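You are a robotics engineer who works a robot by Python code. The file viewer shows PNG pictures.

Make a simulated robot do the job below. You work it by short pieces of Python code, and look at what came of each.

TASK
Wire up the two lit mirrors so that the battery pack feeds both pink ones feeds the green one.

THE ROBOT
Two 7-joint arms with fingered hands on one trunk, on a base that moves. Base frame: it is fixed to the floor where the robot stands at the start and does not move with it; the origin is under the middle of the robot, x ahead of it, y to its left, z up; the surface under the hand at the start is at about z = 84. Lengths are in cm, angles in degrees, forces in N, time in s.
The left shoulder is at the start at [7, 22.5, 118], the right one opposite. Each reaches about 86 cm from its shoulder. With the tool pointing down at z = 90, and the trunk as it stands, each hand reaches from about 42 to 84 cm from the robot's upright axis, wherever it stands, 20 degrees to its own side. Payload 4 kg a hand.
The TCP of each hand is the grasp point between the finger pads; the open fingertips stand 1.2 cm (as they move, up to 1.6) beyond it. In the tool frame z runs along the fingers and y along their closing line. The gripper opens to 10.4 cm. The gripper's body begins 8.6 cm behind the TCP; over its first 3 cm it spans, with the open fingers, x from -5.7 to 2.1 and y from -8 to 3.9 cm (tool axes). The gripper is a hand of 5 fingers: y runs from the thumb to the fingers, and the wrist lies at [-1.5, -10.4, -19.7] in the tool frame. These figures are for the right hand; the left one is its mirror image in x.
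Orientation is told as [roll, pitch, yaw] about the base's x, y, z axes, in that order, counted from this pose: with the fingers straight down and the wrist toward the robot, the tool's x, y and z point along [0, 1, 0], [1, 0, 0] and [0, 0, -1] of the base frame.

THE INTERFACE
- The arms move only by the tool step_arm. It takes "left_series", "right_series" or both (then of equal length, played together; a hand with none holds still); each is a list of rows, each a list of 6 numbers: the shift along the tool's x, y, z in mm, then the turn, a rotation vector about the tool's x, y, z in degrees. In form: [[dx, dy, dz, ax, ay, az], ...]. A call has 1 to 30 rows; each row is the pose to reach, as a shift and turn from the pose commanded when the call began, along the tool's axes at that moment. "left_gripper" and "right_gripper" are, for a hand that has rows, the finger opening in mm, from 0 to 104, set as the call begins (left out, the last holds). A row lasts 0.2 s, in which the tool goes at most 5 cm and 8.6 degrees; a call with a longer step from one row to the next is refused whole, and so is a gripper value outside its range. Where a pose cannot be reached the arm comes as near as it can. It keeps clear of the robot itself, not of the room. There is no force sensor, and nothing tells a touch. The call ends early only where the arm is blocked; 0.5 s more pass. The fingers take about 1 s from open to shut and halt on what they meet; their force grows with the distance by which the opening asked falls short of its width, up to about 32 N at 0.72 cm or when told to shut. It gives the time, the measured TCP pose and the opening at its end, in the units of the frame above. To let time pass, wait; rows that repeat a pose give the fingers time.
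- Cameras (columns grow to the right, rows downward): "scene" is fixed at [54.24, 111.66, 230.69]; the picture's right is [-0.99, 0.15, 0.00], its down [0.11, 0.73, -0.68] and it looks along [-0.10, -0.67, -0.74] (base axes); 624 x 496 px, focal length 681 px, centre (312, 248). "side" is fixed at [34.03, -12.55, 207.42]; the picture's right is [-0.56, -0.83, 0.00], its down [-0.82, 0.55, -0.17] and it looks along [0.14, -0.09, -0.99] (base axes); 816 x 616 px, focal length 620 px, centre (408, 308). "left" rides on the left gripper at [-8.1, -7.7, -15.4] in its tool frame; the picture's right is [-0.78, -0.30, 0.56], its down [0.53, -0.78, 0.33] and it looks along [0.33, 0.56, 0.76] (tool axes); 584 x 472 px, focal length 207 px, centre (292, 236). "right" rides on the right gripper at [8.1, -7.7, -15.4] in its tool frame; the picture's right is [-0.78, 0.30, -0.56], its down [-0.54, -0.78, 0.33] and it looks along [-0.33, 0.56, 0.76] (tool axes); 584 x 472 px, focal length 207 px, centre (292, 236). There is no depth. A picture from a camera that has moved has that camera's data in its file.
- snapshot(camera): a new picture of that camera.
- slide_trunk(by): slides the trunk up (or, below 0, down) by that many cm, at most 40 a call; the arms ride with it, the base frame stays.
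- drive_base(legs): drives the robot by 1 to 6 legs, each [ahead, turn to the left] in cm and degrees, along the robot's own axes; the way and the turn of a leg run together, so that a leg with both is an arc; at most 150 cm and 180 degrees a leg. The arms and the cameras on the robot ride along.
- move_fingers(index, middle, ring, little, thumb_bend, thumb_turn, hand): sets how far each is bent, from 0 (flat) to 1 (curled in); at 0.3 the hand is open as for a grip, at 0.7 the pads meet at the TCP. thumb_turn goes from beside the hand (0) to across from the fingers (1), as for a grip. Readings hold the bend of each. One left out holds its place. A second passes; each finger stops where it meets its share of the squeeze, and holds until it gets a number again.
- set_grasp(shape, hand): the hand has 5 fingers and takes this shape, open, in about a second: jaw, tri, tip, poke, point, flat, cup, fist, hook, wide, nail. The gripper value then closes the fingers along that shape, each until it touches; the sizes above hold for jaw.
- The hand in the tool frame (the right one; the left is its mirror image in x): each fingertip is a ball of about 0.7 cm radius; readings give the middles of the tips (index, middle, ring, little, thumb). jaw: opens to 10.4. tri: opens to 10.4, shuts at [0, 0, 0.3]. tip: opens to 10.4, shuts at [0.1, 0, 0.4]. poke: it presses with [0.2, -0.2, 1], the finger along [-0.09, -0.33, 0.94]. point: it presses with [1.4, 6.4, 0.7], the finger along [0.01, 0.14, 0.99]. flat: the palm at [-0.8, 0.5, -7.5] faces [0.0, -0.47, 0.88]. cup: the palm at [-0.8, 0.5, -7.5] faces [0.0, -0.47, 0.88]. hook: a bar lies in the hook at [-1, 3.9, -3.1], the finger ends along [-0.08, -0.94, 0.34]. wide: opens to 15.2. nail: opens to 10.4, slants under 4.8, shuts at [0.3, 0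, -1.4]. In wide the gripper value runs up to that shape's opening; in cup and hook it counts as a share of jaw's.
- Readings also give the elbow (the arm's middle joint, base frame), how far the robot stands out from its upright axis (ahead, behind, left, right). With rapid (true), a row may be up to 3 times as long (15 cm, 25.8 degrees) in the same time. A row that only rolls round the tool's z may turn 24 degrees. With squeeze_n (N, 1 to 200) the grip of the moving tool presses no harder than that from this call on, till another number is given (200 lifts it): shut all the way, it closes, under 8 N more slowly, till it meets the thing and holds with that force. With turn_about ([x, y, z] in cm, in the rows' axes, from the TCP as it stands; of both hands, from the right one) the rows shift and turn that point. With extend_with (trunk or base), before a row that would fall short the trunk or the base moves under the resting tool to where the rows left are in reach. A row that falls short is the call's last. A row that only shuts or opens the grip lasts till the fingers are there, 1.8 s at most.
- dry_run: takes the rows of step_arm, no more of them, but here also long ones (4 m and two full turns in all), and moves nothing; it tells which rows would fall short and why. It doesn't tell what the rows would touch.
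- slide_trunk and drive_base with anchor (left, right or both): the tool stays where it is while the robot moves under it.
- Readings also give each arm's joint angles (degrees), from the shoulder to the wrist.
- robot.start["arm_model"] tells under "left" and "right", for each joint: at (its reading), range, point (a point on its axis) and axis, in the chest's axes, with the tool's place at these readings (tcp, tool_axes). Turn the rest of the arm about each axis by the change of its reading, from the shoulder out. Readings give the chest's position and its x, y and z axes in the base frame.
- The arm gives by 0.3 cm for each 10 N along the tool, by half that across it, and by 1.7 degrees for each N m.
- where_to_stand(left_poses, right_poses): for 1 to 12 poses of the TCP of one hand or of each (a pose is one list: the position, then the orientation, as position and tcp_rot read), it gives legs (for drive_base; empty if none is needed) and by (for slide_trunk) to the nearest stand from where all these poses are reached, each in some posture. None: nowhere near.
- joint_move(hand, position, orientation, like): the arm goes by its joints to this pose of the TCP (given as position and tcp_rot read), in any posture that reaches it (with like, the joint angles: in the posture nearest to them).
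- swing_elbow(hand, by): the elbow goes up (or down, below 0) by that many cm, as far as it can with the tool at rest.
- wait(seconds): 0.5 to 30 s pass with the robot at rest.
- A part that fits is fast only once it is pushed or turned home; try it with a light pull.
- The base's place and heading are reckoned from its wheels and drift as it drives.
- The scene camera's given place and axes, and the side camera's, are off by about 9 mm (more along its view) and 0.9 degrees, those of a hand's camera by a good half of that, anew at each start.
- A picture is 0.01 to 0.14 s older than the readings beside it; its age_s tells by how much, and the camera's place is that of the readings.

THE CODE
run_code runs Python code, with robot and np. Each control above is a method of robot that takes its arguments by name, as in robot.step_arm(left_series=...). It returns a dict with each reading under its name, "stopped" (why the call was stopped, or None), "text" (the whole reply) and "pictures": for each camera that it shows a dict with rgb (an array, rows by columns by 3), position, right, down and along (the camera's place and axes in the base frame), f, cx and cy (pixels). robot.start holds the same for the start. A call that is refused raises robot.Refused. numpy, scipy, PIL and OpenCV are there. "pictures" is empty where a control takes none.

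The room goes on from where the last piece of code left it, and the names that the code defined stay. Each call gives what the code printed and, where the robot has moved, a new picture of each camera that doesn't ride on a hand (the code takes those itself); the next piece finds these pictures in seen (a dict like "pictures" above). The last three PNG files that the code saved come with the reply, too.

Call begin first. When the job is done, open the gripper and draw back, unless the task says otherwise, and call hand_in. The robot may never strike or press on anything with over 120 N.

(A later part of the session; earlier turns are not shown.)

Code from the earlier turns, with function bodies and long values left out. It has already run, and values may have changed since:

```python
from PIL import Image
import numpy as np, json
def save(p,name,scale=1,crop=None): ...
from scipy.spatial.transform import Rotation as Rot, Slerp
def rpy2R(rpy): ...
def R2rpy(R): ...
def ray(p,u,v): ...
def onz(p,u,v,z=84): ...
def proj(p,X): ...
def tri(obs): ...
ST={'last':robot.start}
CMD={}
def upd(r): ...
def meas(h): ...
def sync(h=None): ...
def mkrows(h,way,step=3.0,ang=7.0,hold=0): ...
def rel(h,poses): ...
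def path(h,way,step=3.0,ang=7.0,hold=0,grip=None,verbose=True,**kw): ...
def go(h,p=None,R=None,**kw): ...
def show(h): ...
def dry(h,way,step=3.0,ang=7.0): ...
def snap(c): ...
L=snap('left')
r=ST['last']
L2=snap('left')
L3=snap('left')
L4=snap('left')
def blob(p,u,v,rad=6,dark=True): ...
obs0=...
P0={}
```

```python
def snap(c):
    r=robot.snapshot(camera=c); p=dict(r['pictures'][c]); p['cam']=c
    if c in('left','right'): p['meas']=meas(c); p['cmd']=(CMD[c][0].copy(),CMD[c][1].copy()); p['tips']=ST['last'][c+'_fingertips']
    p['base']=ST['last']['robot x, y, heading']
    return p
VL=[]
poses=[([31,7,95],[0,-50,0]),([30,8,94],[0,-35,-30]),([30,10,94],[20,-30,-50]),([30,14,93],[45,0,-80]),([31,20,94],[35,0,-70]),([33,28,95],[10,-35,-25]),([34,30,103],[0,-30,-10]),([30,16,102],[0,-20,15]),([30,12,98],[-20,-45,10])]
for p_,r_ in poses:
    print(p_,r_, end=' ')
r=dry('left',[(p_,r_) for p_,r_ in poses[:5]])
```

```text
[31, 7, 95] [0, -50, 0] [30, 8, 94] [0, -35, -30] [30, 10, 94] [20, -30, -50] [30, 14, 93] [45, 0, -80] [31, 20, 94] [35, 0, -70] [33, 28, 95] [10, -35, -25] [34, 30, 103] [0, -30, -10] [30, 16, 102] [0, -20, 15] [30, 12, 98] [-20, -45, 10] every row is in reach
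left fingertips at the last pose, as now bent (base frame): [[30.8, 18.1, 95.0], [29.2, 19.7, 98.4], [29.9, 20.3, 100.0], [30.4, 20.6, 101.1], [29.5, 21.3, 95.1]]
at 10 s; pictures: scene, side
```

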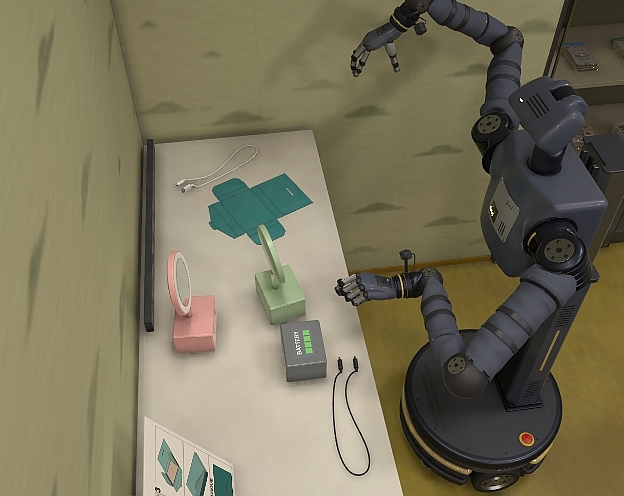

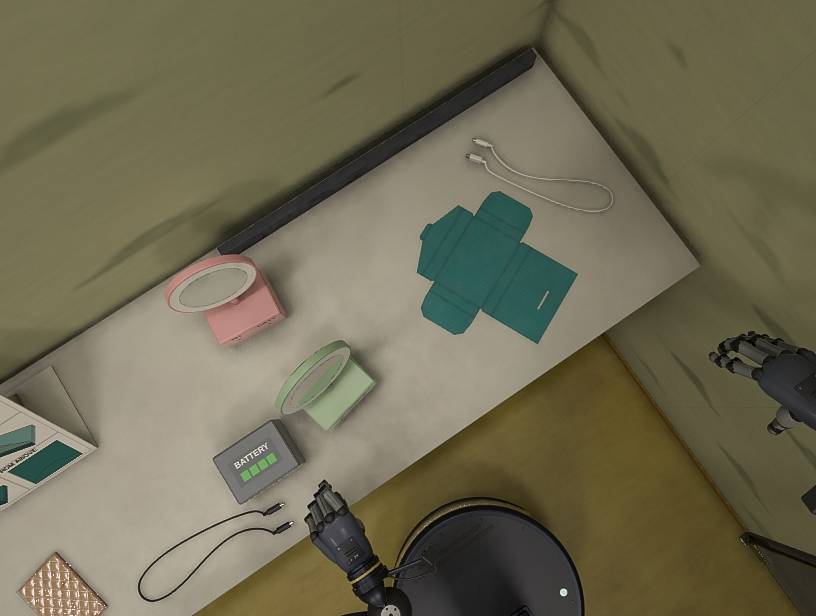

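```python
for p_,r_ in poses:
    go('left',p_,r_,hold=2); VL.append(snap('left'))
def mosaic(ps,name,n=3,s=1):
    ims=[p['rgb'] for p in ps]
    while len(ims)%n: ims.append(np.zeros_like(ims[0]))
    im=np.vstack([np.hstack(ims[i:i+n]) for i in range(0,len(ims),n)])
    im=Image.fromarray(im); im.resize((int(im.width*s),int(im.height*s)),Image.LANCZOS).save(name)
mosaic(VL,'m.png')
```

```text
left p [31.16  6.89 94.87] rpy [0.2, -50.1, -0.1] err [ 0.16 -0.11 -0.13] 0.2 open 2.07 elb [10.46, 39.12, 104.68] q [62.7, 33.7, -100.7, 123.9, -30.1, -94.5, 97.6] t 10.8
left p [30.16  7.92 93.83] rpy [0.1, -35.2, -30.2] err [ 0.16 -0.08 -0.17] 0.3 open 2.07 elb [5.33, 47.64, 112.64] q [76.1, 54.0, -104.1, 127.2, -11.8, -45.2, 93.2] t 12.3
left p [30.17 10.1  93.97] rpy [20.0, -29.8, -49.9] err [ 0.17  0.1  -0.03] 0.2 open 2.07 elb [5.2, 48.45, 115.8] q [85.8, 55.7, -112.6, 127.8, -8.5, -40.2, 76.6] t 13.4
left p [30.15 14.03 93.07] rpy [45.0, -0.1, -80.1] err [0.15 0.03 0.07] 0.1 open 2.07 elb [5.99, 47.86, 122.45] q [105.1, 53.0, -129.6, 126.8, 12.3, -31.6, 28.3] t 15.6
left p [31.03 19.95 94.08] rpy [34.8, 0.0, -70.3] err [ 0.03 -0.05  0.08] 0.4 open 2.07 elb [2.54, 49.98, 123.66] q [110.4, 59.9, -129.5, 122.9, 40.7, -28.6, 11.9] t 16.7
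left p [33.4  28.05 95.01] rpy [9.7, -35.3, -25.1] err [0.4  0.05 0.01] 0.5 open 2.07 elb [-7.32, 54.25, 115.39] q [68.5, 79.1, -93.3, 122.0, -14.8, -27.5, 88.6] t 18.8
left p [ 34.19  30.1  103.06] rpy [-0.2, -30.0, -10.1] err [0.19 0.1  0.06] 0.3 open 2.07 elb [-8.02, 54.65, 117.96] q [84.1, 81.3, -90.9, 124.5, 28.0, -36.8, 66.0] t 20.0
left p [ 30.34  15.9  101.91] rpy [0.2, -20.1, 15.1] err [ 0.34 -0.1  -0.09] 0.3 open 2.08 elb [10.29, 43.91, 117.64] q [87.4, 44.1, -91.1, 130.8, 30.3, -99.5, 97.3] t 21.8
left p [30.26 12.03 97.94] rpy [-19.8, -45.0, 9.9] err [ 0.26  0.03 -0.06] 0.1 open 2.08 elb [6.38, 46.23, 110.86] q [71.3, 50.5, -105.5, 133.5, -25.5, -81.1, 115.7] t 23.4
at 23 s; pictures: scene, side, m.png
```

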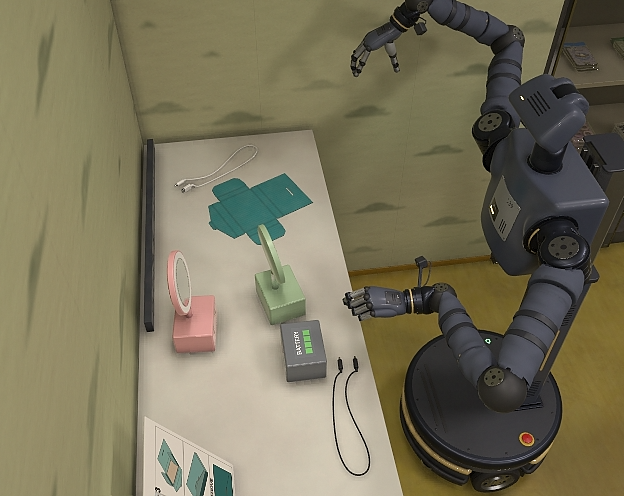

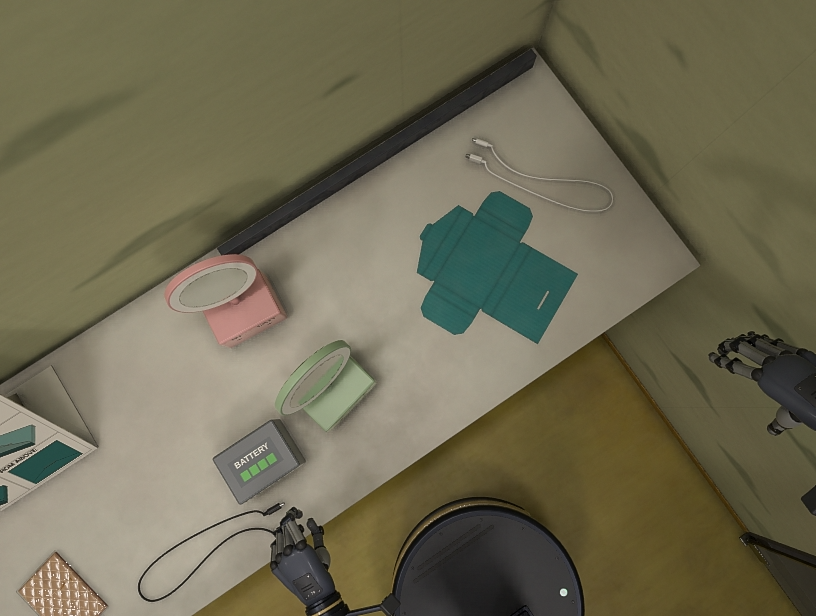

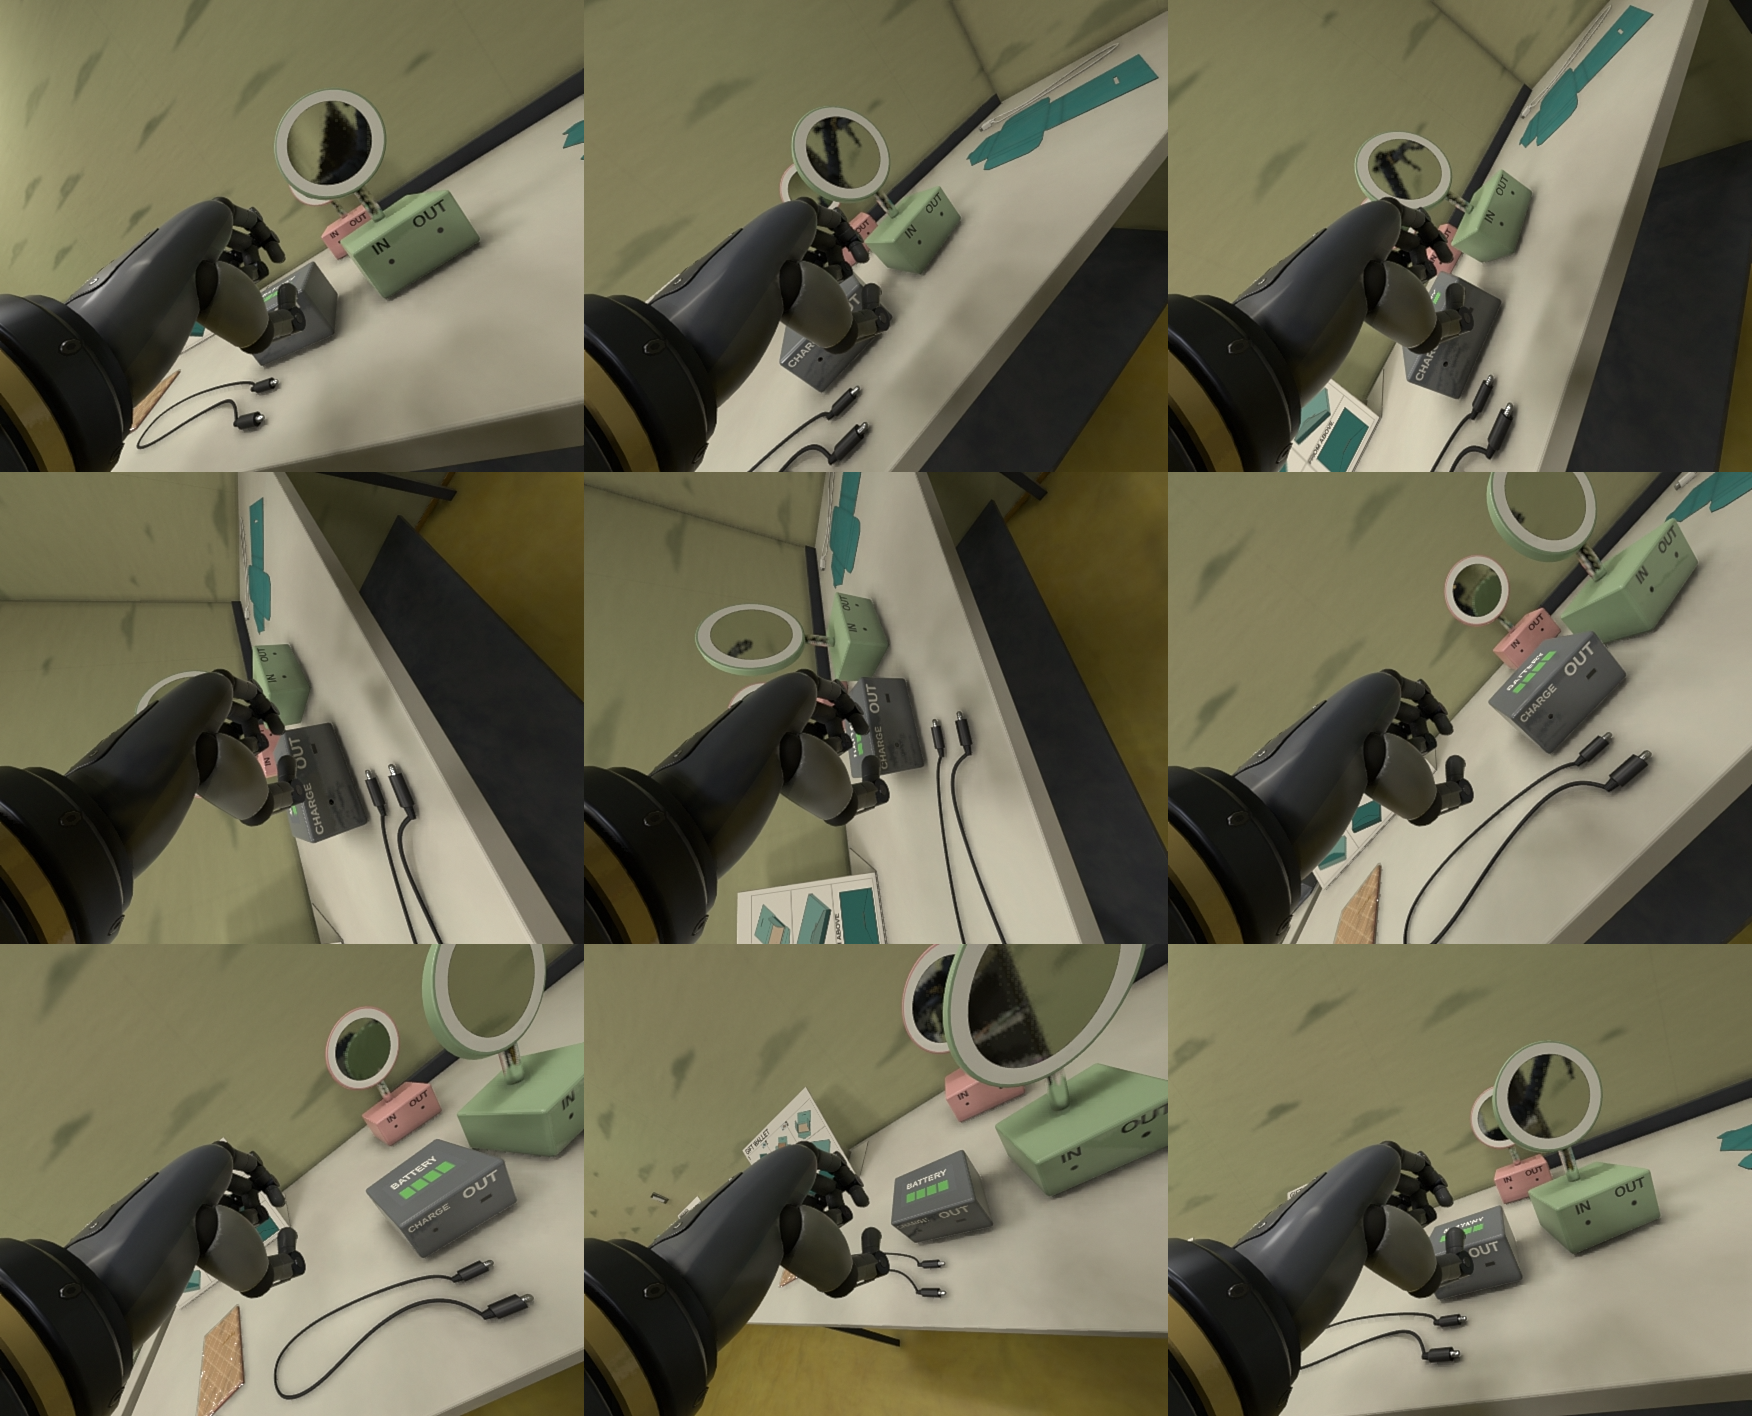

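```python
from scipy.optimize import least_squares
OL=[dict(gIN=(391,261),gOUT=(440,230)),dict(gIN=(335,242),gOUT=(357,214),bCH=(236,359)),dict(gIN=(334,223),gOUT=(345,192),bCH=(283,363)),
dict(gIN=(284,205),gOUT=(275,181),bOUT=(314,277),bCH=(331,330)),dict(gIN=(279,155),gOUT=(273,133),bOUT=(304,229),bCH=(315,277)),
dict(gIN=(484,117),gOUT=(508,82),bOUT=(422,201),bCH=(383,244),pOUT=(374,157)),dict(gIN=(571,172),bOUT=(486,253),bCH=(439,288),pIN=(396,185),pOUT=(423,163)),
dict(gIN=(490,223),gOUT=(562,190),bOUT=(376,276),pIN=(383,160)),dict(gIN=(419,278),gOUT=(466,258),bOUT=(322,319),pIN=(343,243),pOUT=(372,237)),
dict(pIN=(424.5,236),pOUT=(461.5,217.5),bCH=(385,362.5),bOUT=(462,336)),dict(gIN=(514.5,178),gOUT=(572,136),pIN=(376,171.5),pOUT=(405,152.5),bCH=(358,282),bOUT=(406.5,257))]
VV=VL+[L2,L3]
def refine(VV,OL):
    out=[]
    for i,(p,o) in enumerate(zip(VV,OL)):
        for k,(u,v) in o.items():
            b=blob(p,u,v,rad=13 if (k=='bOUT' and p is L2) else 9 if k=='bOUT' else 4 if k[0]=='p' else 5)
            if b is None or np.hypot(*(b-[u,v]))>2: print('bad',i,k,b,(u,v)); continue
            out.append((i,k,b+0.5))
    return out
OB=refine(VV,OL)
def camRT(p):
    M=np.array([p['right'],p['down'],p['along']]).T; U,_,Vt=np.linalg.svd(M); return U@Vt,np.array(p['position'],float)
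def BA(VV,OB,P0,sp=0.08,sa=0.12):
    keys=list(P0); n=len(VV); RT=[camRT(p) for p in VV]
    def unpack(x): return x[:6],x[6:6+3*len(keys)].reshape(-1,3),x[6+3*len(keys):].reshape(-1,6)
    def f(x):
        c,P,d=unpack(x); res=[]
        for i,k,b in OB:
            Rc,t=RT[i]; e=c+d[i]
            R2=Rc@Rot.from_rotvec(e[3:],degrees=True).as_matrix(); t2=t+Rc@e[:3]
            X=R2.T@(P[keys.index(k)]-t2); p=VV[i]
            res+=list((np.array([p['cx'],p['cy']])+p['f']*X[:2]/X[2]-b)/0.25)
        res+=list(c[:3]/0.4)+list(c[3:]/0.4)+list((d/([sp]*3+[sa]*3)).ravel())
        return np.array(res)
    x0=np.r_[np.zeros(6),np.array([P0[k] for k in keys]).ravel(),np.zeros(6*n)]
    s=least_squares(f,x0,loss='soft_l1'); c,P,d=unpack(s.x)
    cov=np.linalg.inv(s.jac.T@s.jac); sd=np.sqrt(np.diag(cov))
    print('cam',c,'sd',sd[:6]); print('rms px',np.sqrt(np.mean((s.fun[:2*len(OB)]*0.25)**2)),'pose dev',d.std(0))
    for j,k in enumerate(keys): print(k,P[j],sd[6+3*j:9+3*j])
    return c,dict(zip(keys,P)),d
P0['pIN']=np.array([64,6,88.]);P0['pOUT']=np.array([64,0,88.])
cL,PL,dL=BA(VV,OB,P0)
```

```text
bad 2 bCH [286.55 361.89] (283, 363)
bad 4 gIN [280.54 156.73] (279, 155)
bad 4 bOUT [303.36 225.57] (304, 229)
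bad 4 bCH [318.01 277.23] (315, 277)
bad 6 bCH [435.18 285.45] (439, 288)
bad 6 pIN [395.6  181.74] (396, 185)
bad 8 pOUT [368.69 235.02] (372, 237)
cam [ 0.31 -0.18  0.23 -0.06 -0.18  0.12] sd [0.12 0.14 0.15 0.23 0.14 0.18]
rms px 0.05464955005744601 pose dev [0.03 0.05 0.05 0.03 0.04 0.02]
gIN [39.88 -0.67 88.04] [0.14 0.11 0.15]
gOUT [41.24 -6.93 88.04] [0.16 0.14 0.16]
pIN [63.56  7.22 88.09] [0.35 0.13 0.21]
pOUT [62.86  0.86 88.09] [0.33 0.18 0.2 ]
bCH [37.12 19.25 88.  ] [0.15 0.07 0.15]
bOUT [36.99 12.82 88.04] [0.13 0.08 0.14]
at 23 s; pictures: none, as the robot has not moved
```

```python
def refine(VV,OL,tol=4.6):
    out=[]
    for i,(p,o) in enumerate(zip(VV,OL)):
        for k,(u,v) in o.items():
            b=blob(p,u,v,rad=13 if (k=='bOUT' and p is L2) else 9 if k=='bOUT' else 4 if k[0]=='p' else 5)
            if b is None or np.hypot(*(b-[u,v]))>tol: print('bad',i,k,b,(u,v)); continue
            out.append((i,k,b+0.5))
    return out
OB=refine(VV,OL); cL,PL,dL=BA(VV,OB,PL)
CAL={'left':cL,'right':np.zeros(6)}
def corr(p,e):
    Rc,t=camRT(p); R2=Rc@Rot.from_rotvec(e[3:],degrees=True).as_matrix(); q=dict(p)
    q['position']=t+Rc@e[:3]; q['right'],q['down'],q['along']=R2.T; return q
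VC=[corr(p,cL+d) for p,d in zip(VV,dL)]
from PIL import ImageDraw
def zoom(p,c,half=30,s=10,marks=(),grid=5):
    u0,v0=int(round(c[0]-half)),int(round(c[1]-half))
    im=Image.fromarray(p['rgb']).crop((u0,v0,u0+2*half,v0+2*half)).resize((2*half*s,2*half*s),Image.BICUBIC)
    d=ImageDraw.Draw(im)
    for k in range(2*half):
        if (u0+k)%10==0: d.line([(k*s,0),(k*s,8)],fill=(255,255,0)); d.text((k*s+2,8),str(u0+k),fill=(255,255,0))
        if (v0+k)%10==0: d.line([(0,k*s),(8,k*s)],fill=(255,255,0)); d.text((10,k*s-5),str(v0+k),fill=(255,255,0))
    for m in marks:
        m=np.atleast_2d(m); xy=[((a-u0)*s,(b-v0)*s) for a,b in m]
        if len(xy)==1: x,y=xy[0]; d.line([(x-5,y),(x+5,y)],fill=(255,0,0)); d.line([(x,y-5),(x,y+5)],fill=(255,0,0))
        else: d.line(xy,fill=(0,255,255))
    return im
def tile(ims,name,n=2):
    w=max(i.width for i in ims);h=max(i.height for i in ims); rows=(len(ims)+n-1)//n
    o=Image.new('RGB',(w*min(n,len(ims)),h*rows))
    for j,i in enumerate(ims): o.paste(i,((j%n)*w,(j//n)*h))
    o.save(name)
c=[31.5,18,84.5]
tile([zoom(VC[i],proj(VC[i],c),50,7) for i in (3,5,6,10)],'a.png')
```

```text
cam [ 0.25 -0.28  0.19 -0.21 -0.17  0.15] sd [0.11 0.14 0.15 0.24 0.14 0.18]
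rms px 0.954376593238596 pose dev [0.06 0.04 0.13 0.03 0.04 0.12]
gIN [39.86 -0.65 88.1 ] [0.14 0.11 0.14]
gOUT [41.24 -6.92 88.08] [0.16 0.14 0.15]
pIN [63.56  7.27 88.08] [0.28 0.13 0.19]
pOUT [62.89  0.89 88.08] [0.29 0.16 0.19]
bCH [37.11 19.27 88.01] [0.14 0.07 0.14]
bOUT [36.96 12.83 88.09] [0.13 0.07 0.14]
at 23 s; pictures: a.png
```

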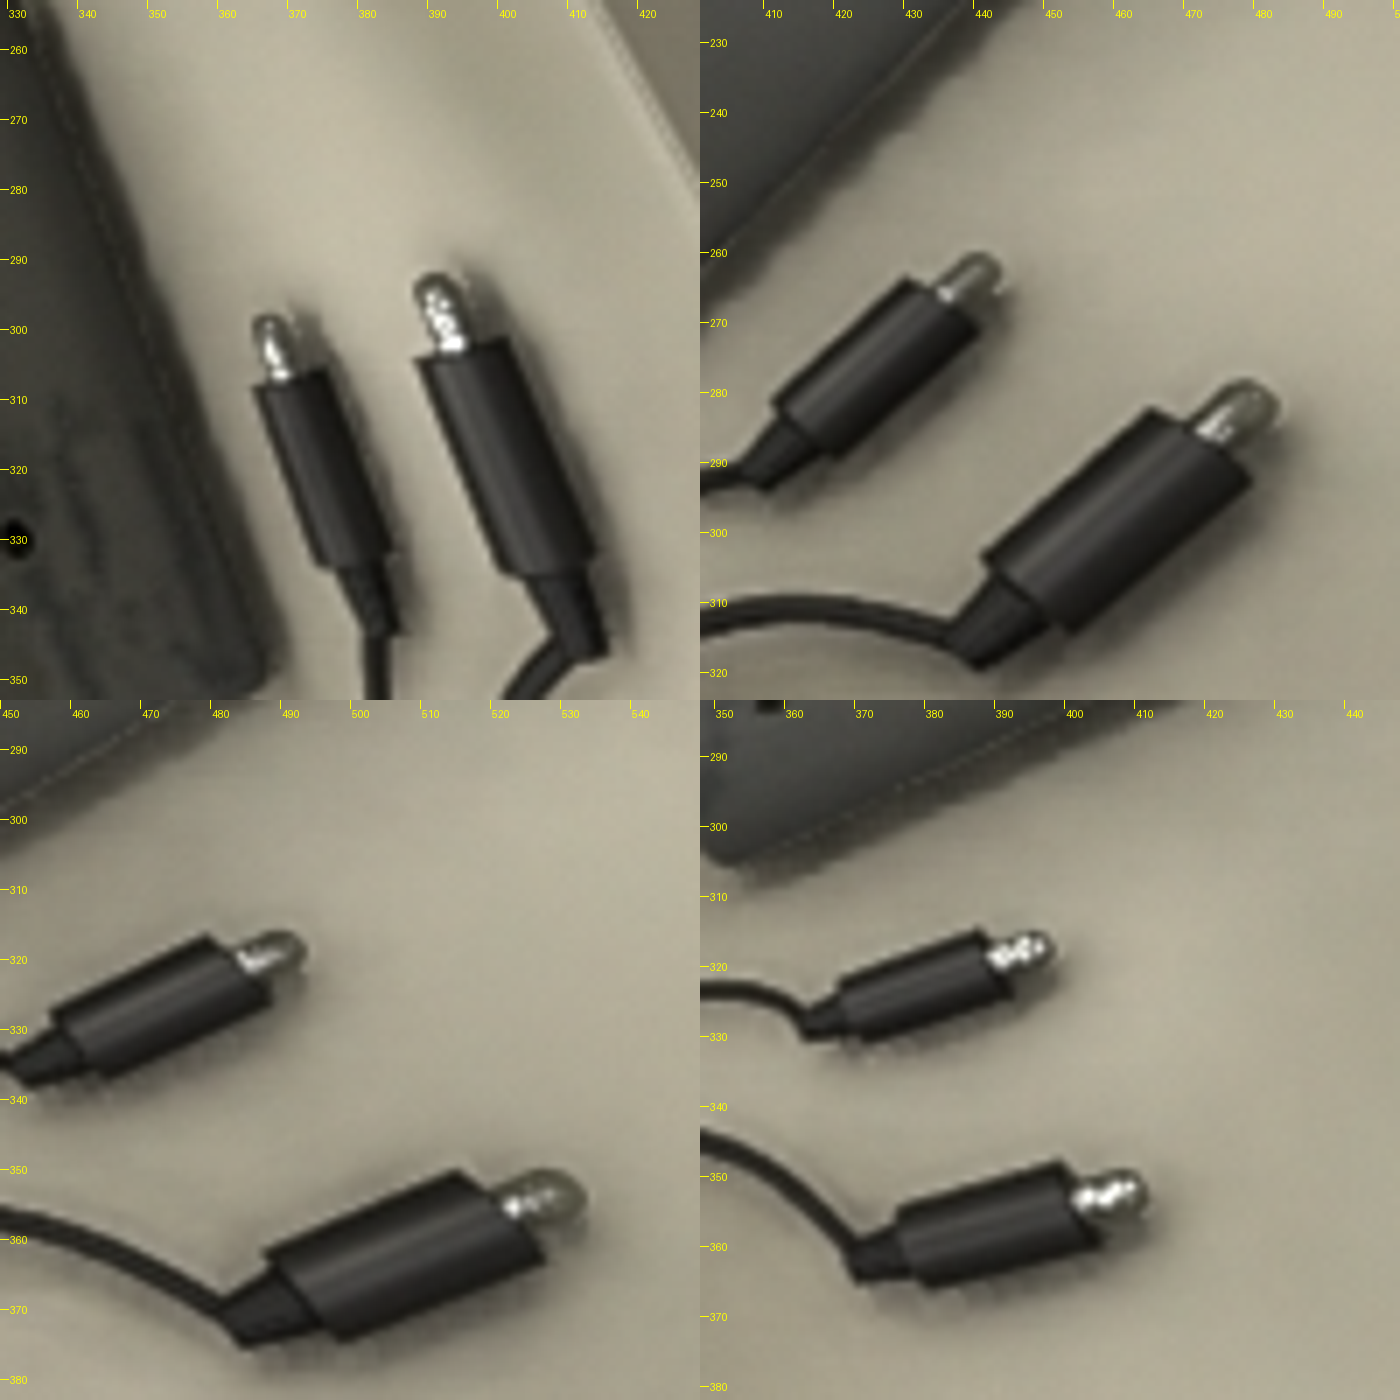

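```python
OB2=[(i,k,b) for i,k,b in OB if np.hypot(*(proj(VC[i],PL[k])-b))<0.8]
print(len(OB),len(OB2))
cL,PL,dL=BA(VV,OB2,PL); CAL['left']=cL
VC=[corr(p,cL+d) for p,d in zip(VV,dL)]
idx=(3,5,6,10)
B2=[[(391.3,295),(395,303),(407.3,333.5),(412.3,346.3)],[(479,282.5),(472.5,287.5),(447.5,308.5),(438.5,317)],[(528.5,354.5),(521.5,357),(493.5,368),(483,372)],[(408,352.5),(402,354),(378.5,360.3),(370,362)]]
B1=[[(367.5,300.3),(370.7,307),(379.7,333),(383.5,343.5)],[(440.8,263),(435.5,267),(415.7,285.3),(408.3,292.3)],[(490.3,319),(484,321.3),(461.3,332),(452.7,336)],[(395.7,317.7),(390,319.5),(369.7,326.3),(362.5,328.7)]]
BP={}
for n,B in (('B1',B1),('B2',B2)):
    pts=[]
    for j in range(4):
        X,e=tri([(VC[i],*B[a][j]) for a,i in enumerate(idx)]); pts.append(X); print(n,j,X,np.abs(e).max())
    BP[n]=np.array(pts); print(np.linalg.norm(np.diff(pts,axis=0),axis=1))
d=(BP['B2'][1]-VC[3]['position'])@VC[3]['along']; print('px size',d/207.3,'body dia',13.6*d/207.3,'pin',6.6*d/207.3)
```

```text
45 43
cam [ 0.3  -0.2   0.23 -0.08 -0.17  0.13] sd [0.11 0.13 0.15 0.22 0.13 0.18]
rms px 0.05169559639343851 pose dev [0.03 0.05 0.05 0.03 0.04 0.02]
gIN [39.88 -0.67 88.04] [0.14 0.11 0.14]
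gOUT [41.24 -6.93 88.04] [0.16 0.14 0.15]
pIN [63.55  7.22 88.08] [0.28 0.13 0.19]
pOUT [62.85  0.86 88.09] [0.29 0.16 0.19]
bCH [37.09 19.24 88.01] [0.13 0.07 0.14]
bOUT [36.99 12.82 88.04] [0.13 0.07 0.14]
B1 0 [32.94 17.48 84.69] 0.4
B1 1 [33.03 18.13 84.67] 0.7
B1 2 [33.22 20.66 84.71] 0.5
B1 3 [33.33 21.64 84.68] 0.4
[0.65 2.54 0.98]
B2 0 [29.06 17.84 84.69] 1.0
B2 1 [29.12 18.46 84.68] 0.4
B2 2 [29.33 20.96 84.7 ] 0.5
B2 3 [29.45 21.93 84.67] 0.4
[0.63 2.51 0.98]
px size 0.08844943745787011 body dia 1.2029123494270335 pin 0.5837662872219427
at 23 s; pictures: none, as the robot has not moved
```

```python
go('left',[25,35,108],[0,-20,0])
r=upd(robot.set_grasp(shape='nail',hand='right'))
posesR=[([28,-14,102],[0,-30,0]),([31,-10,95],[0,-45,0]),([30,-6,94],[0,-35,30]),([31,-3,93],[-25,-15,60]),([31,3,93],[-45,0,80]),([31,10,93],[-35,0,90]),([33,6,97],[0,-45,10]),([32,10,102],[0,-20,20]),([31,-2,98],[20,-45,0])]
r=dry('right',posesR[:5])
```

```text
left p [ 25.09  35.06 108.24] rpy [0.2, -20.0, -0.4] err [0.09 0.06 0.24] 0.4 open 2.08 elb [-15.49, 55.42, 118.3] q [99.7, 94.6, -88.4, 135.7, 56.3, -57.1, 51.2] t 25.7
right hand would fall short: row 4, 5, 6, 7, 8, 9 (row 4: joint 4 at its end (1 is at the shoulder); short by 4.8 cm and 3.0 degrees; another posture of the arm reaches the last pose; with extend_with the robot looks for a place from which the rows are in reach)
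right fingertips at the last pose, as now bent (base frame): [[32.1, 8.6, 92.7], [28.3, 3.0, 96.7], [28.9, 2.6, 98.3], [29.2, 2.3, 99.5], [30.0, -3.0, 92.7]]
at 27 s; pictures: scene, side
```

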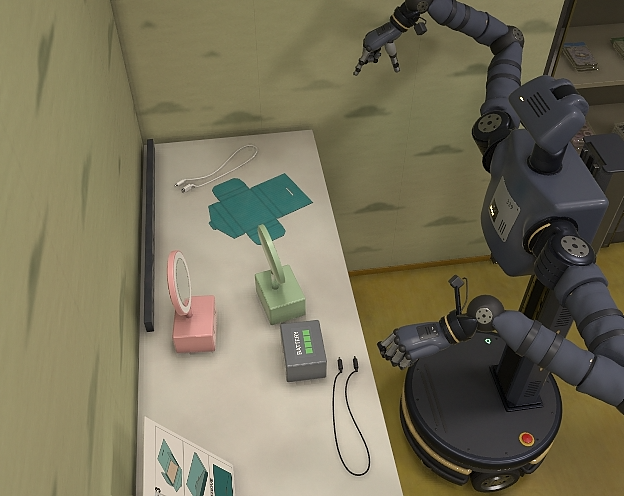

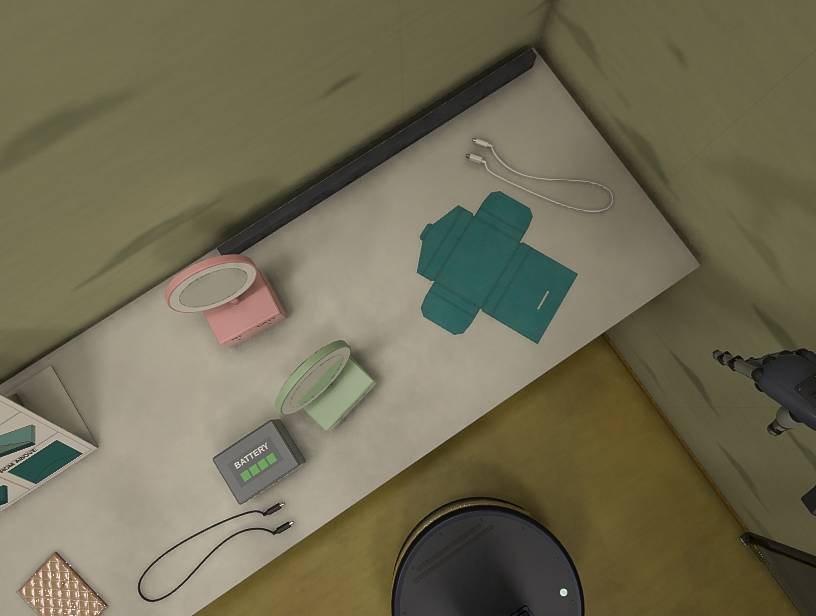

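```python
r=robot.dry_run(right_series=rel('right',mkrows('right',[([34,-40,112],rpy2R([0,-10,0])),([34,-20,102],rpy2R([0,-30,0])),([31,-10,95],rpy2R([0,-45,0]))],5,8)));print(r['text'])
```

```text
every row is in reach
right fingertips at the last pose, as now bent (base frame): [[35.2, -10.1, 98.8], [27.3, -11.0, 97.9], [26.6, -12.6, 98.3], [26.1, -13.7, 98.6], [26.8, -10.1, 90.5]]
at 30 s; pictures: scene, side
```

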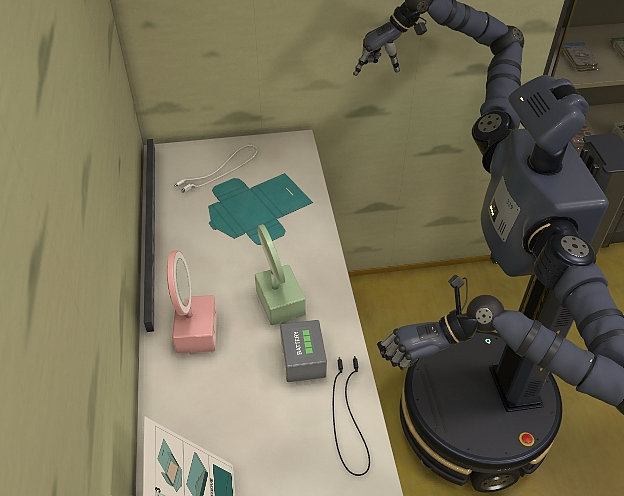

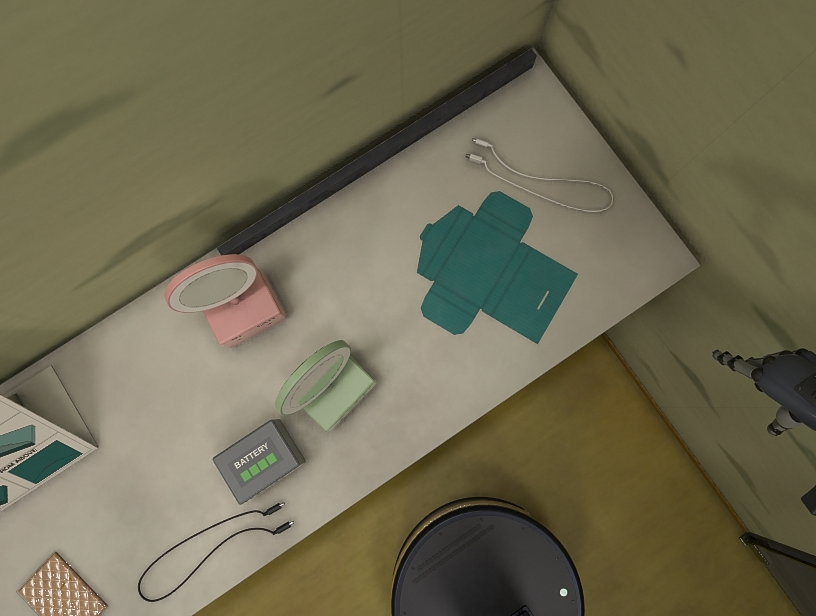

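```python
r=path('right',[([34,-40,112],rpy2R([0,-10,0])),([34,-20,102],rpy2R([0,-30,0]))],grip=20)
VR=[]
for p_,r_ in posesR[1:]:
    r=go('right',p_,r_,hold=2); VR.append(snap('right'))
    if r['stopped']: break
mosaic(VR,'m.png')
```

```text
right p [ 34.04 -19.92 101.93] rpy [0.0, -30.0, -0.1] err [ 0.04  0.08 -0.07] 0.1 open 1.94 elb [5.08, -46.4, 130.25] q [-57.3, 132.4, 40.8, 130.3, 14.7, -63.9, 115.1] t 35.9
right p [ 32.31 -14.98  98.31] rpy [0.1, -37.4, 0.1] err [ 1.31 -4.98  3.31] 7.6 open 1.94 elb [11.44, -39.6, 128.2] q [-66.8, 146.5, 38.6, 131.7, 3.2, -82.2, 130.3] t 36.9
right p [ 31.33 -11.09  97.5 ] rpy [4.3, -28.3, 28.0] err [ 1.33 -5.09  3.5 ] 7.6 open 1.94 elb [7.48, -44.5, 129.45] q [-59.8, 136.8, 34.0, 125.8, -12.9, -36.8, 128.5] t 38.3
right p [32.21 -7.96 96.32] rpy [-18.3, -11.0, 58.6] err [ 1.21 -4.96  3.32] 7.7 open 1.94 elb [10.14, -39.93, 132.34] q [-58.4, 146.8, 40.2, 117.7, 24.1, -22.4, 73.2] t 40.0
right p [32.11 -5.12 96.43] rpy [-28.8, -5.8, 70.0] err [ 1.11 -8.12  3.43] 19.5 open 1.94 elb [11.66, -39.55, 128.69] q [-66.4, 146.7, 51.9, 117.6, 35.1, -30.2, 44.9] t 40.9
right p [32.21 -4.99 96.57] rpy [-28.3, -5.7, 70.4] err [  1.21 -14.99   3.57] 21.2 open 1.94 elb [11.28, -39.45, 129.14] q [-65.8, 147.3, 51.4, 117.1, 36.1, -29.0, 44.5] t 41.5
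right p [32.3  -7.26 98.11] rpy [-20.5, -25.2, 40.4] err [ -0.7  -13.26   1.11] 31.6 open 1.94 elb [11.72, -39.58, 128.49] q [-67.0, 146.5, 47.1, 126.5, 6.9, -55.0, 95.8] t 42.8
right p [32.06 -6.12 99.02] rpy [-19.2, -19.1, 40.7] err [  0.06 -16.12  -2.98] 23.0 open 1.94 elb [11.41, -39.36, 128.81] q [-66.3, 146.7, 53.8, 124.6, 22.7, -52.0, 83.5] t 43.7
right p [ 34.32 -18.63  98.74] rpy [-6.2, -48.3, 33.4] err [  3.32 -16.63   0.74] 23.0 open 1.94 elb [3.15, -49.62, 124.67] q [-65.7, 123.6, 29.5, 121.7, -51.5, -46.8, 141.0] t 45.5
at 45 s; pictures: scene, side, m.png
```

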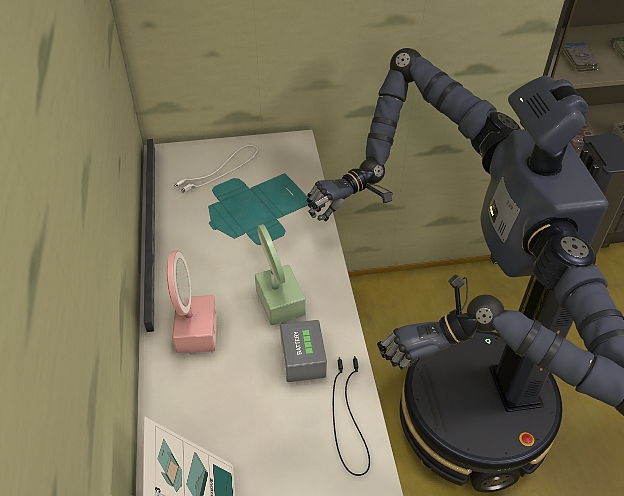

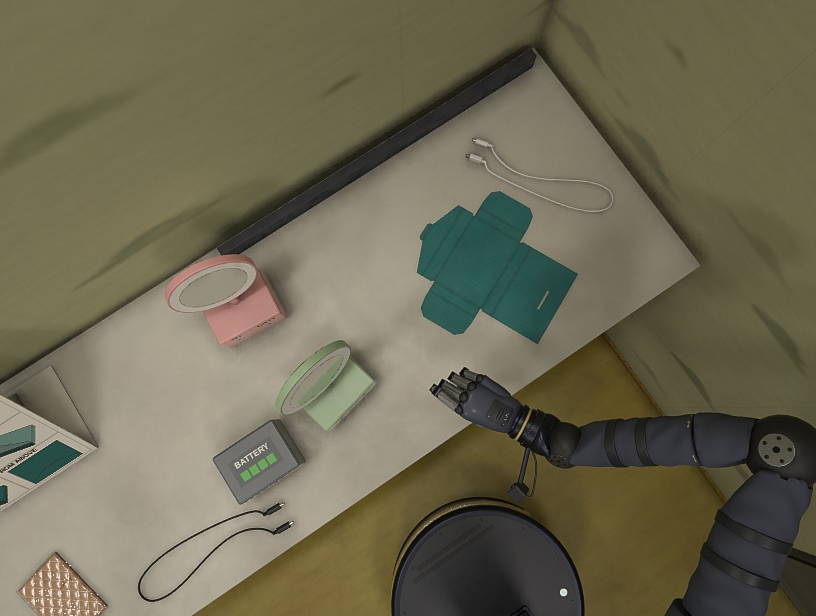

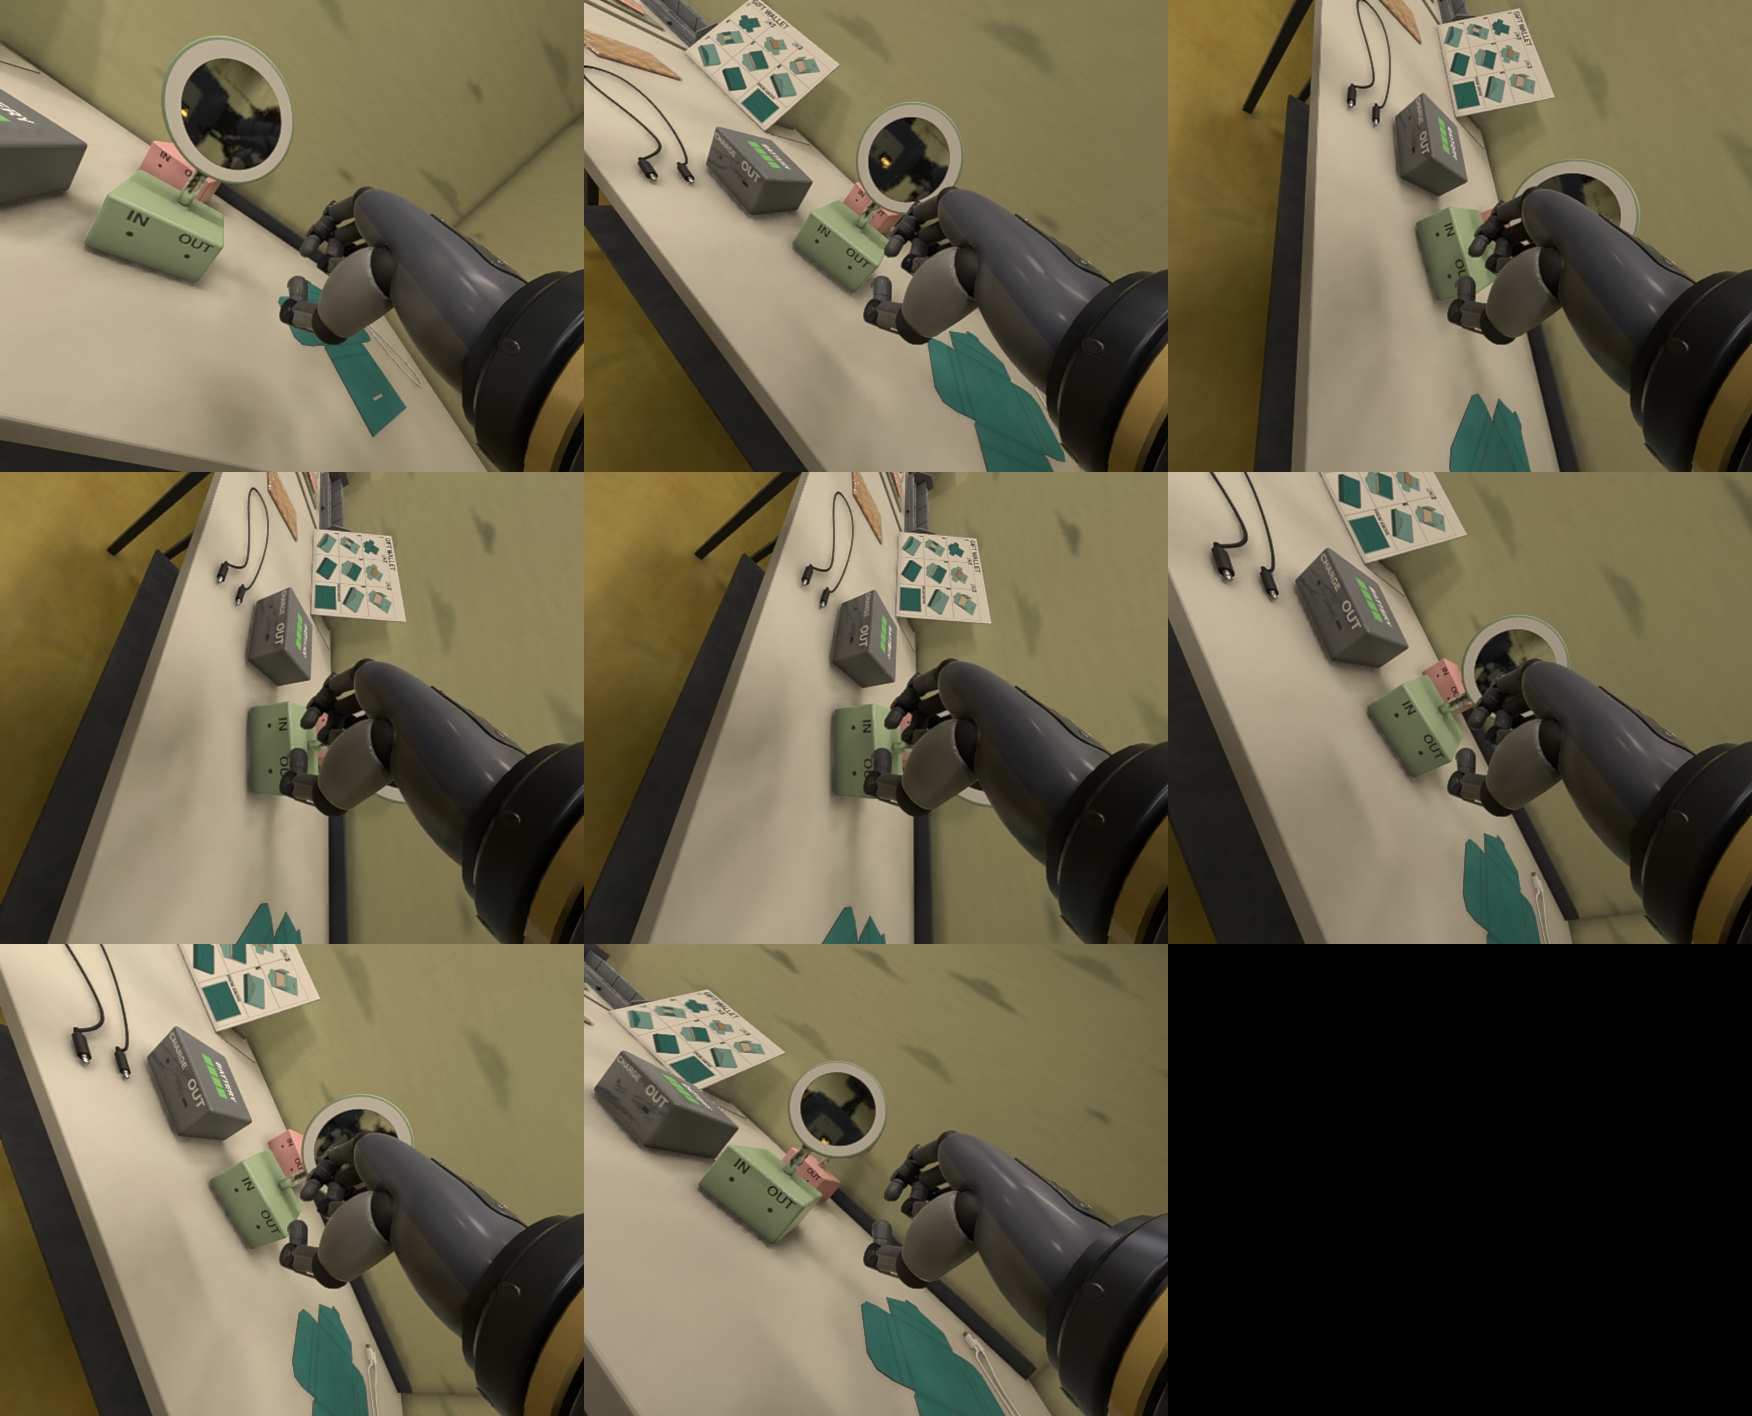

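```python
class Short(Exception): pass
def path(h,way,step=3.0,ang=7.0,hold=0,grip=None,verbose=True,tol=1.0,**kw):
    way=[(p,rpy2R(R) if R is not None and np.shape(R)==(3,) else R) for p,R in way]
    rows=mkrows(h,way,step,ang,hold)
    while rows:
        ch,rows=rows[:30],rows[30:]
        a={h+'_series':rel(h,ch)}
        if grip is not None: a[h+'_gripper']=grip; grip=None
        r=upd(robot.step_arm(**a,**kw))
        CMD[h]=ch[-1]
        p,R=meas(h)
        bad=np.linalg.norm(p-CMD[h][0])>tol or np.degrees(Rot.from_matrix(CMD[h][1].T@R).magnitude())>4*tol
        extra=[l for l in r['text'].split('\n') if not l.startswith(('clock','left_','right_','trunk t','robot x','stands','chest'))]
        if extra: print('TEXT:',extra)
        if r.get('stopped') or bad:
            show(h); sync(h); raise Short(h)
    if verbose: show(h)
    return r
sync('right')
go('right',[30,-35,112],[0,-20,10])
r=upd(robot.joint_move(hand='right',position=[30,-35,112],orientation=[0,-20,10],like=[90,75,-90,125,40,-45,60])); sync('right'); show('right')
```

```text
TEXT: ["right joints allow a turn about the tool's z of: [10.0, -360.0]"]
right p [ 30.24 -34.99 112.19] rpy [0.2, -20.1, 10.2] err [0.24 0.01 0.19] 0.3 open 1.94 elb [-11.95, -43.63, 143.56] q [-2.9, 140.8, -13.1, 121.8, -2.4, -3.0, 136.7] t 47.6
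right p [ 29.95 -35.05 111.76] rpy [-0.1, -19.7, 10.0] err [0. 0. 0.] 0.0 open 1.94 elb [-11.3, -55.56, 118.24] q [75.5, 86.5, -58.1, 121.9, 71.7, -54.6, 31.5] t 51.8
at 52 s; pictures: scene, side
```

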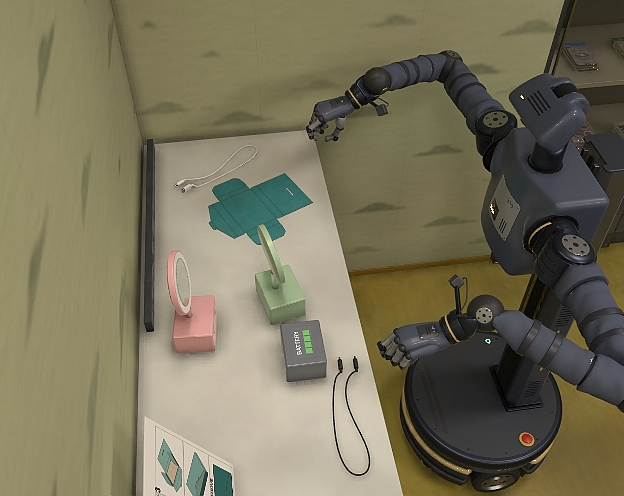

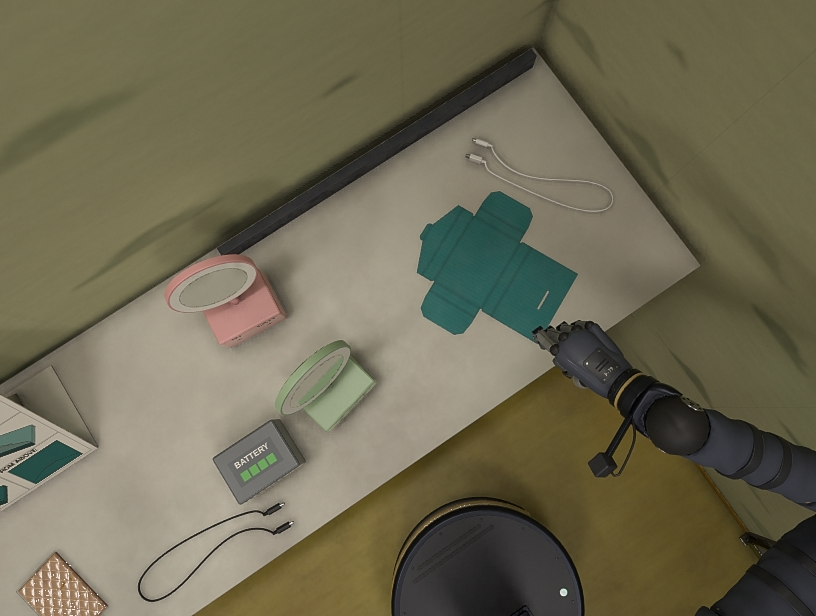

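```python
VR0=VR; VR=[]
try:
    for p_,r_ in [([31,-14,98],[0,-35,10])]+posesR[2:6]+[([32,8,96],[-10,-35,35]),([32,4,101],[0,-25,15]),([31,-6,98],[20,-45,0])]:
        r=go('right',p_,r_,hold=2); VR.append(snap('right'))
except Short: print('short')
mosaic(VR,'m.png')
```

```text
TEXT: ["right joints allow a turn about the tool's z of: [80.0, -60.0]"]
right p [ 31.   -13.87  98.2 ] rpy [0.0, -35.3, 10.0] err [0.   0.13 0.2 ] 0.3 open 1.94 elb [1.77, -48.25, 105.78] q [52.0, 54.0, -70.9, 133.9, -2.6, -68.2, 76.1] t 54.3
TEXT: ["right joints allow a turn about the tool's z of: [100.0, -310.0]"]
right p [30.04 -5.91 94.41] rpy [-0.1, -35.4, 30.0] err [0.04 0.09 0.41] 0.4 open 1.94 elb [3.26, -46.29, 104.75] q [51.9, 49.5, -76.4, 126.9, -3.2, -47.4, 70.8] t 55.5
TEXT: ["right joints allow a turn about the tool's z of: [110.0, -40.0]"]
right p [31.16 -2.99 93.36] rpy [-25.1, -15.1, 60.0] err [0.16 0.01 0.36] 0.1 open 1.94 elb [10.5, -42.44, 111.76] q [75.7, 40.1, -93.1, 119.7, 23.9, -49.6, 36.8] t 57.3
TEXT: ["right joints allow a turn about the tool's z of: [130.0, -150.0]"]
right p [31.09  2.89 93.36] rpy [-45.4, -0.1, 80.2] err [ 0.09 -0.11  0.36] 0.5 open 1.94 elb [15.37, -35.43, 114.68] q [84.3, 26.2, -102.6, 115.9, 22.6, -54.4, 19.5] t 58.9
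TEXT: ["right joints allow a turn about the tool's z of: [130.0, -130.0]"]
right p [31.1   9.98 93.35] rpy [-35.4, 0.1, 90.2] err [ 0.1  -0.02  0.35] 0.5 open 1.94 elb [17.13, -30.4, 117.78] q [89.6, 16.8, -103.8, 103.0, 45.6, -40.1, 7.5] t 60.1
TEXT: ["right joints allow a turn about the tool's z of: [80.0, -80.0]"]
right p [32.22  7.96 96.44] rpy [-10.1, -35.4, 35.1] err [ 0.22 -0.04  0.44] 0.4 open 1.94 elb [11.88, -32.04, 101.85] q [58.0, 20.4, -79.5, 114.2, -4.5, -66.8, 61.9] t 62.5
TEXT: ["right joints allow a turn about the tool's z of: [40.0, -240.0]"]
right p [ 32.25   4.07 101.33] rpy [0.4, -25.3, 14.9] err [0.25 0.07 0.33] 0.5 open 1.93 elb [13.59, -31.24, 104.1] q [62.2, 18.2, -68.9, 117.1, 11.7, -87.3, 64.5] t 63.5
TEXT: ["right joints allow a turn about the tool's z of: [90.0, -330.0]"]
right p [31.16 -5.69 98.35] rpy [20.4, -45.3, -0.1] err [0.16 0.31 0.35] 0.5 open 1.93 elb [1.93, -43.55, 99.08] q [39.6, 41.9, -67.1, 129.0, -24.2, -61.6, 88.8] t 65.1
at 65 s; pictures: scene, side, m.png
```

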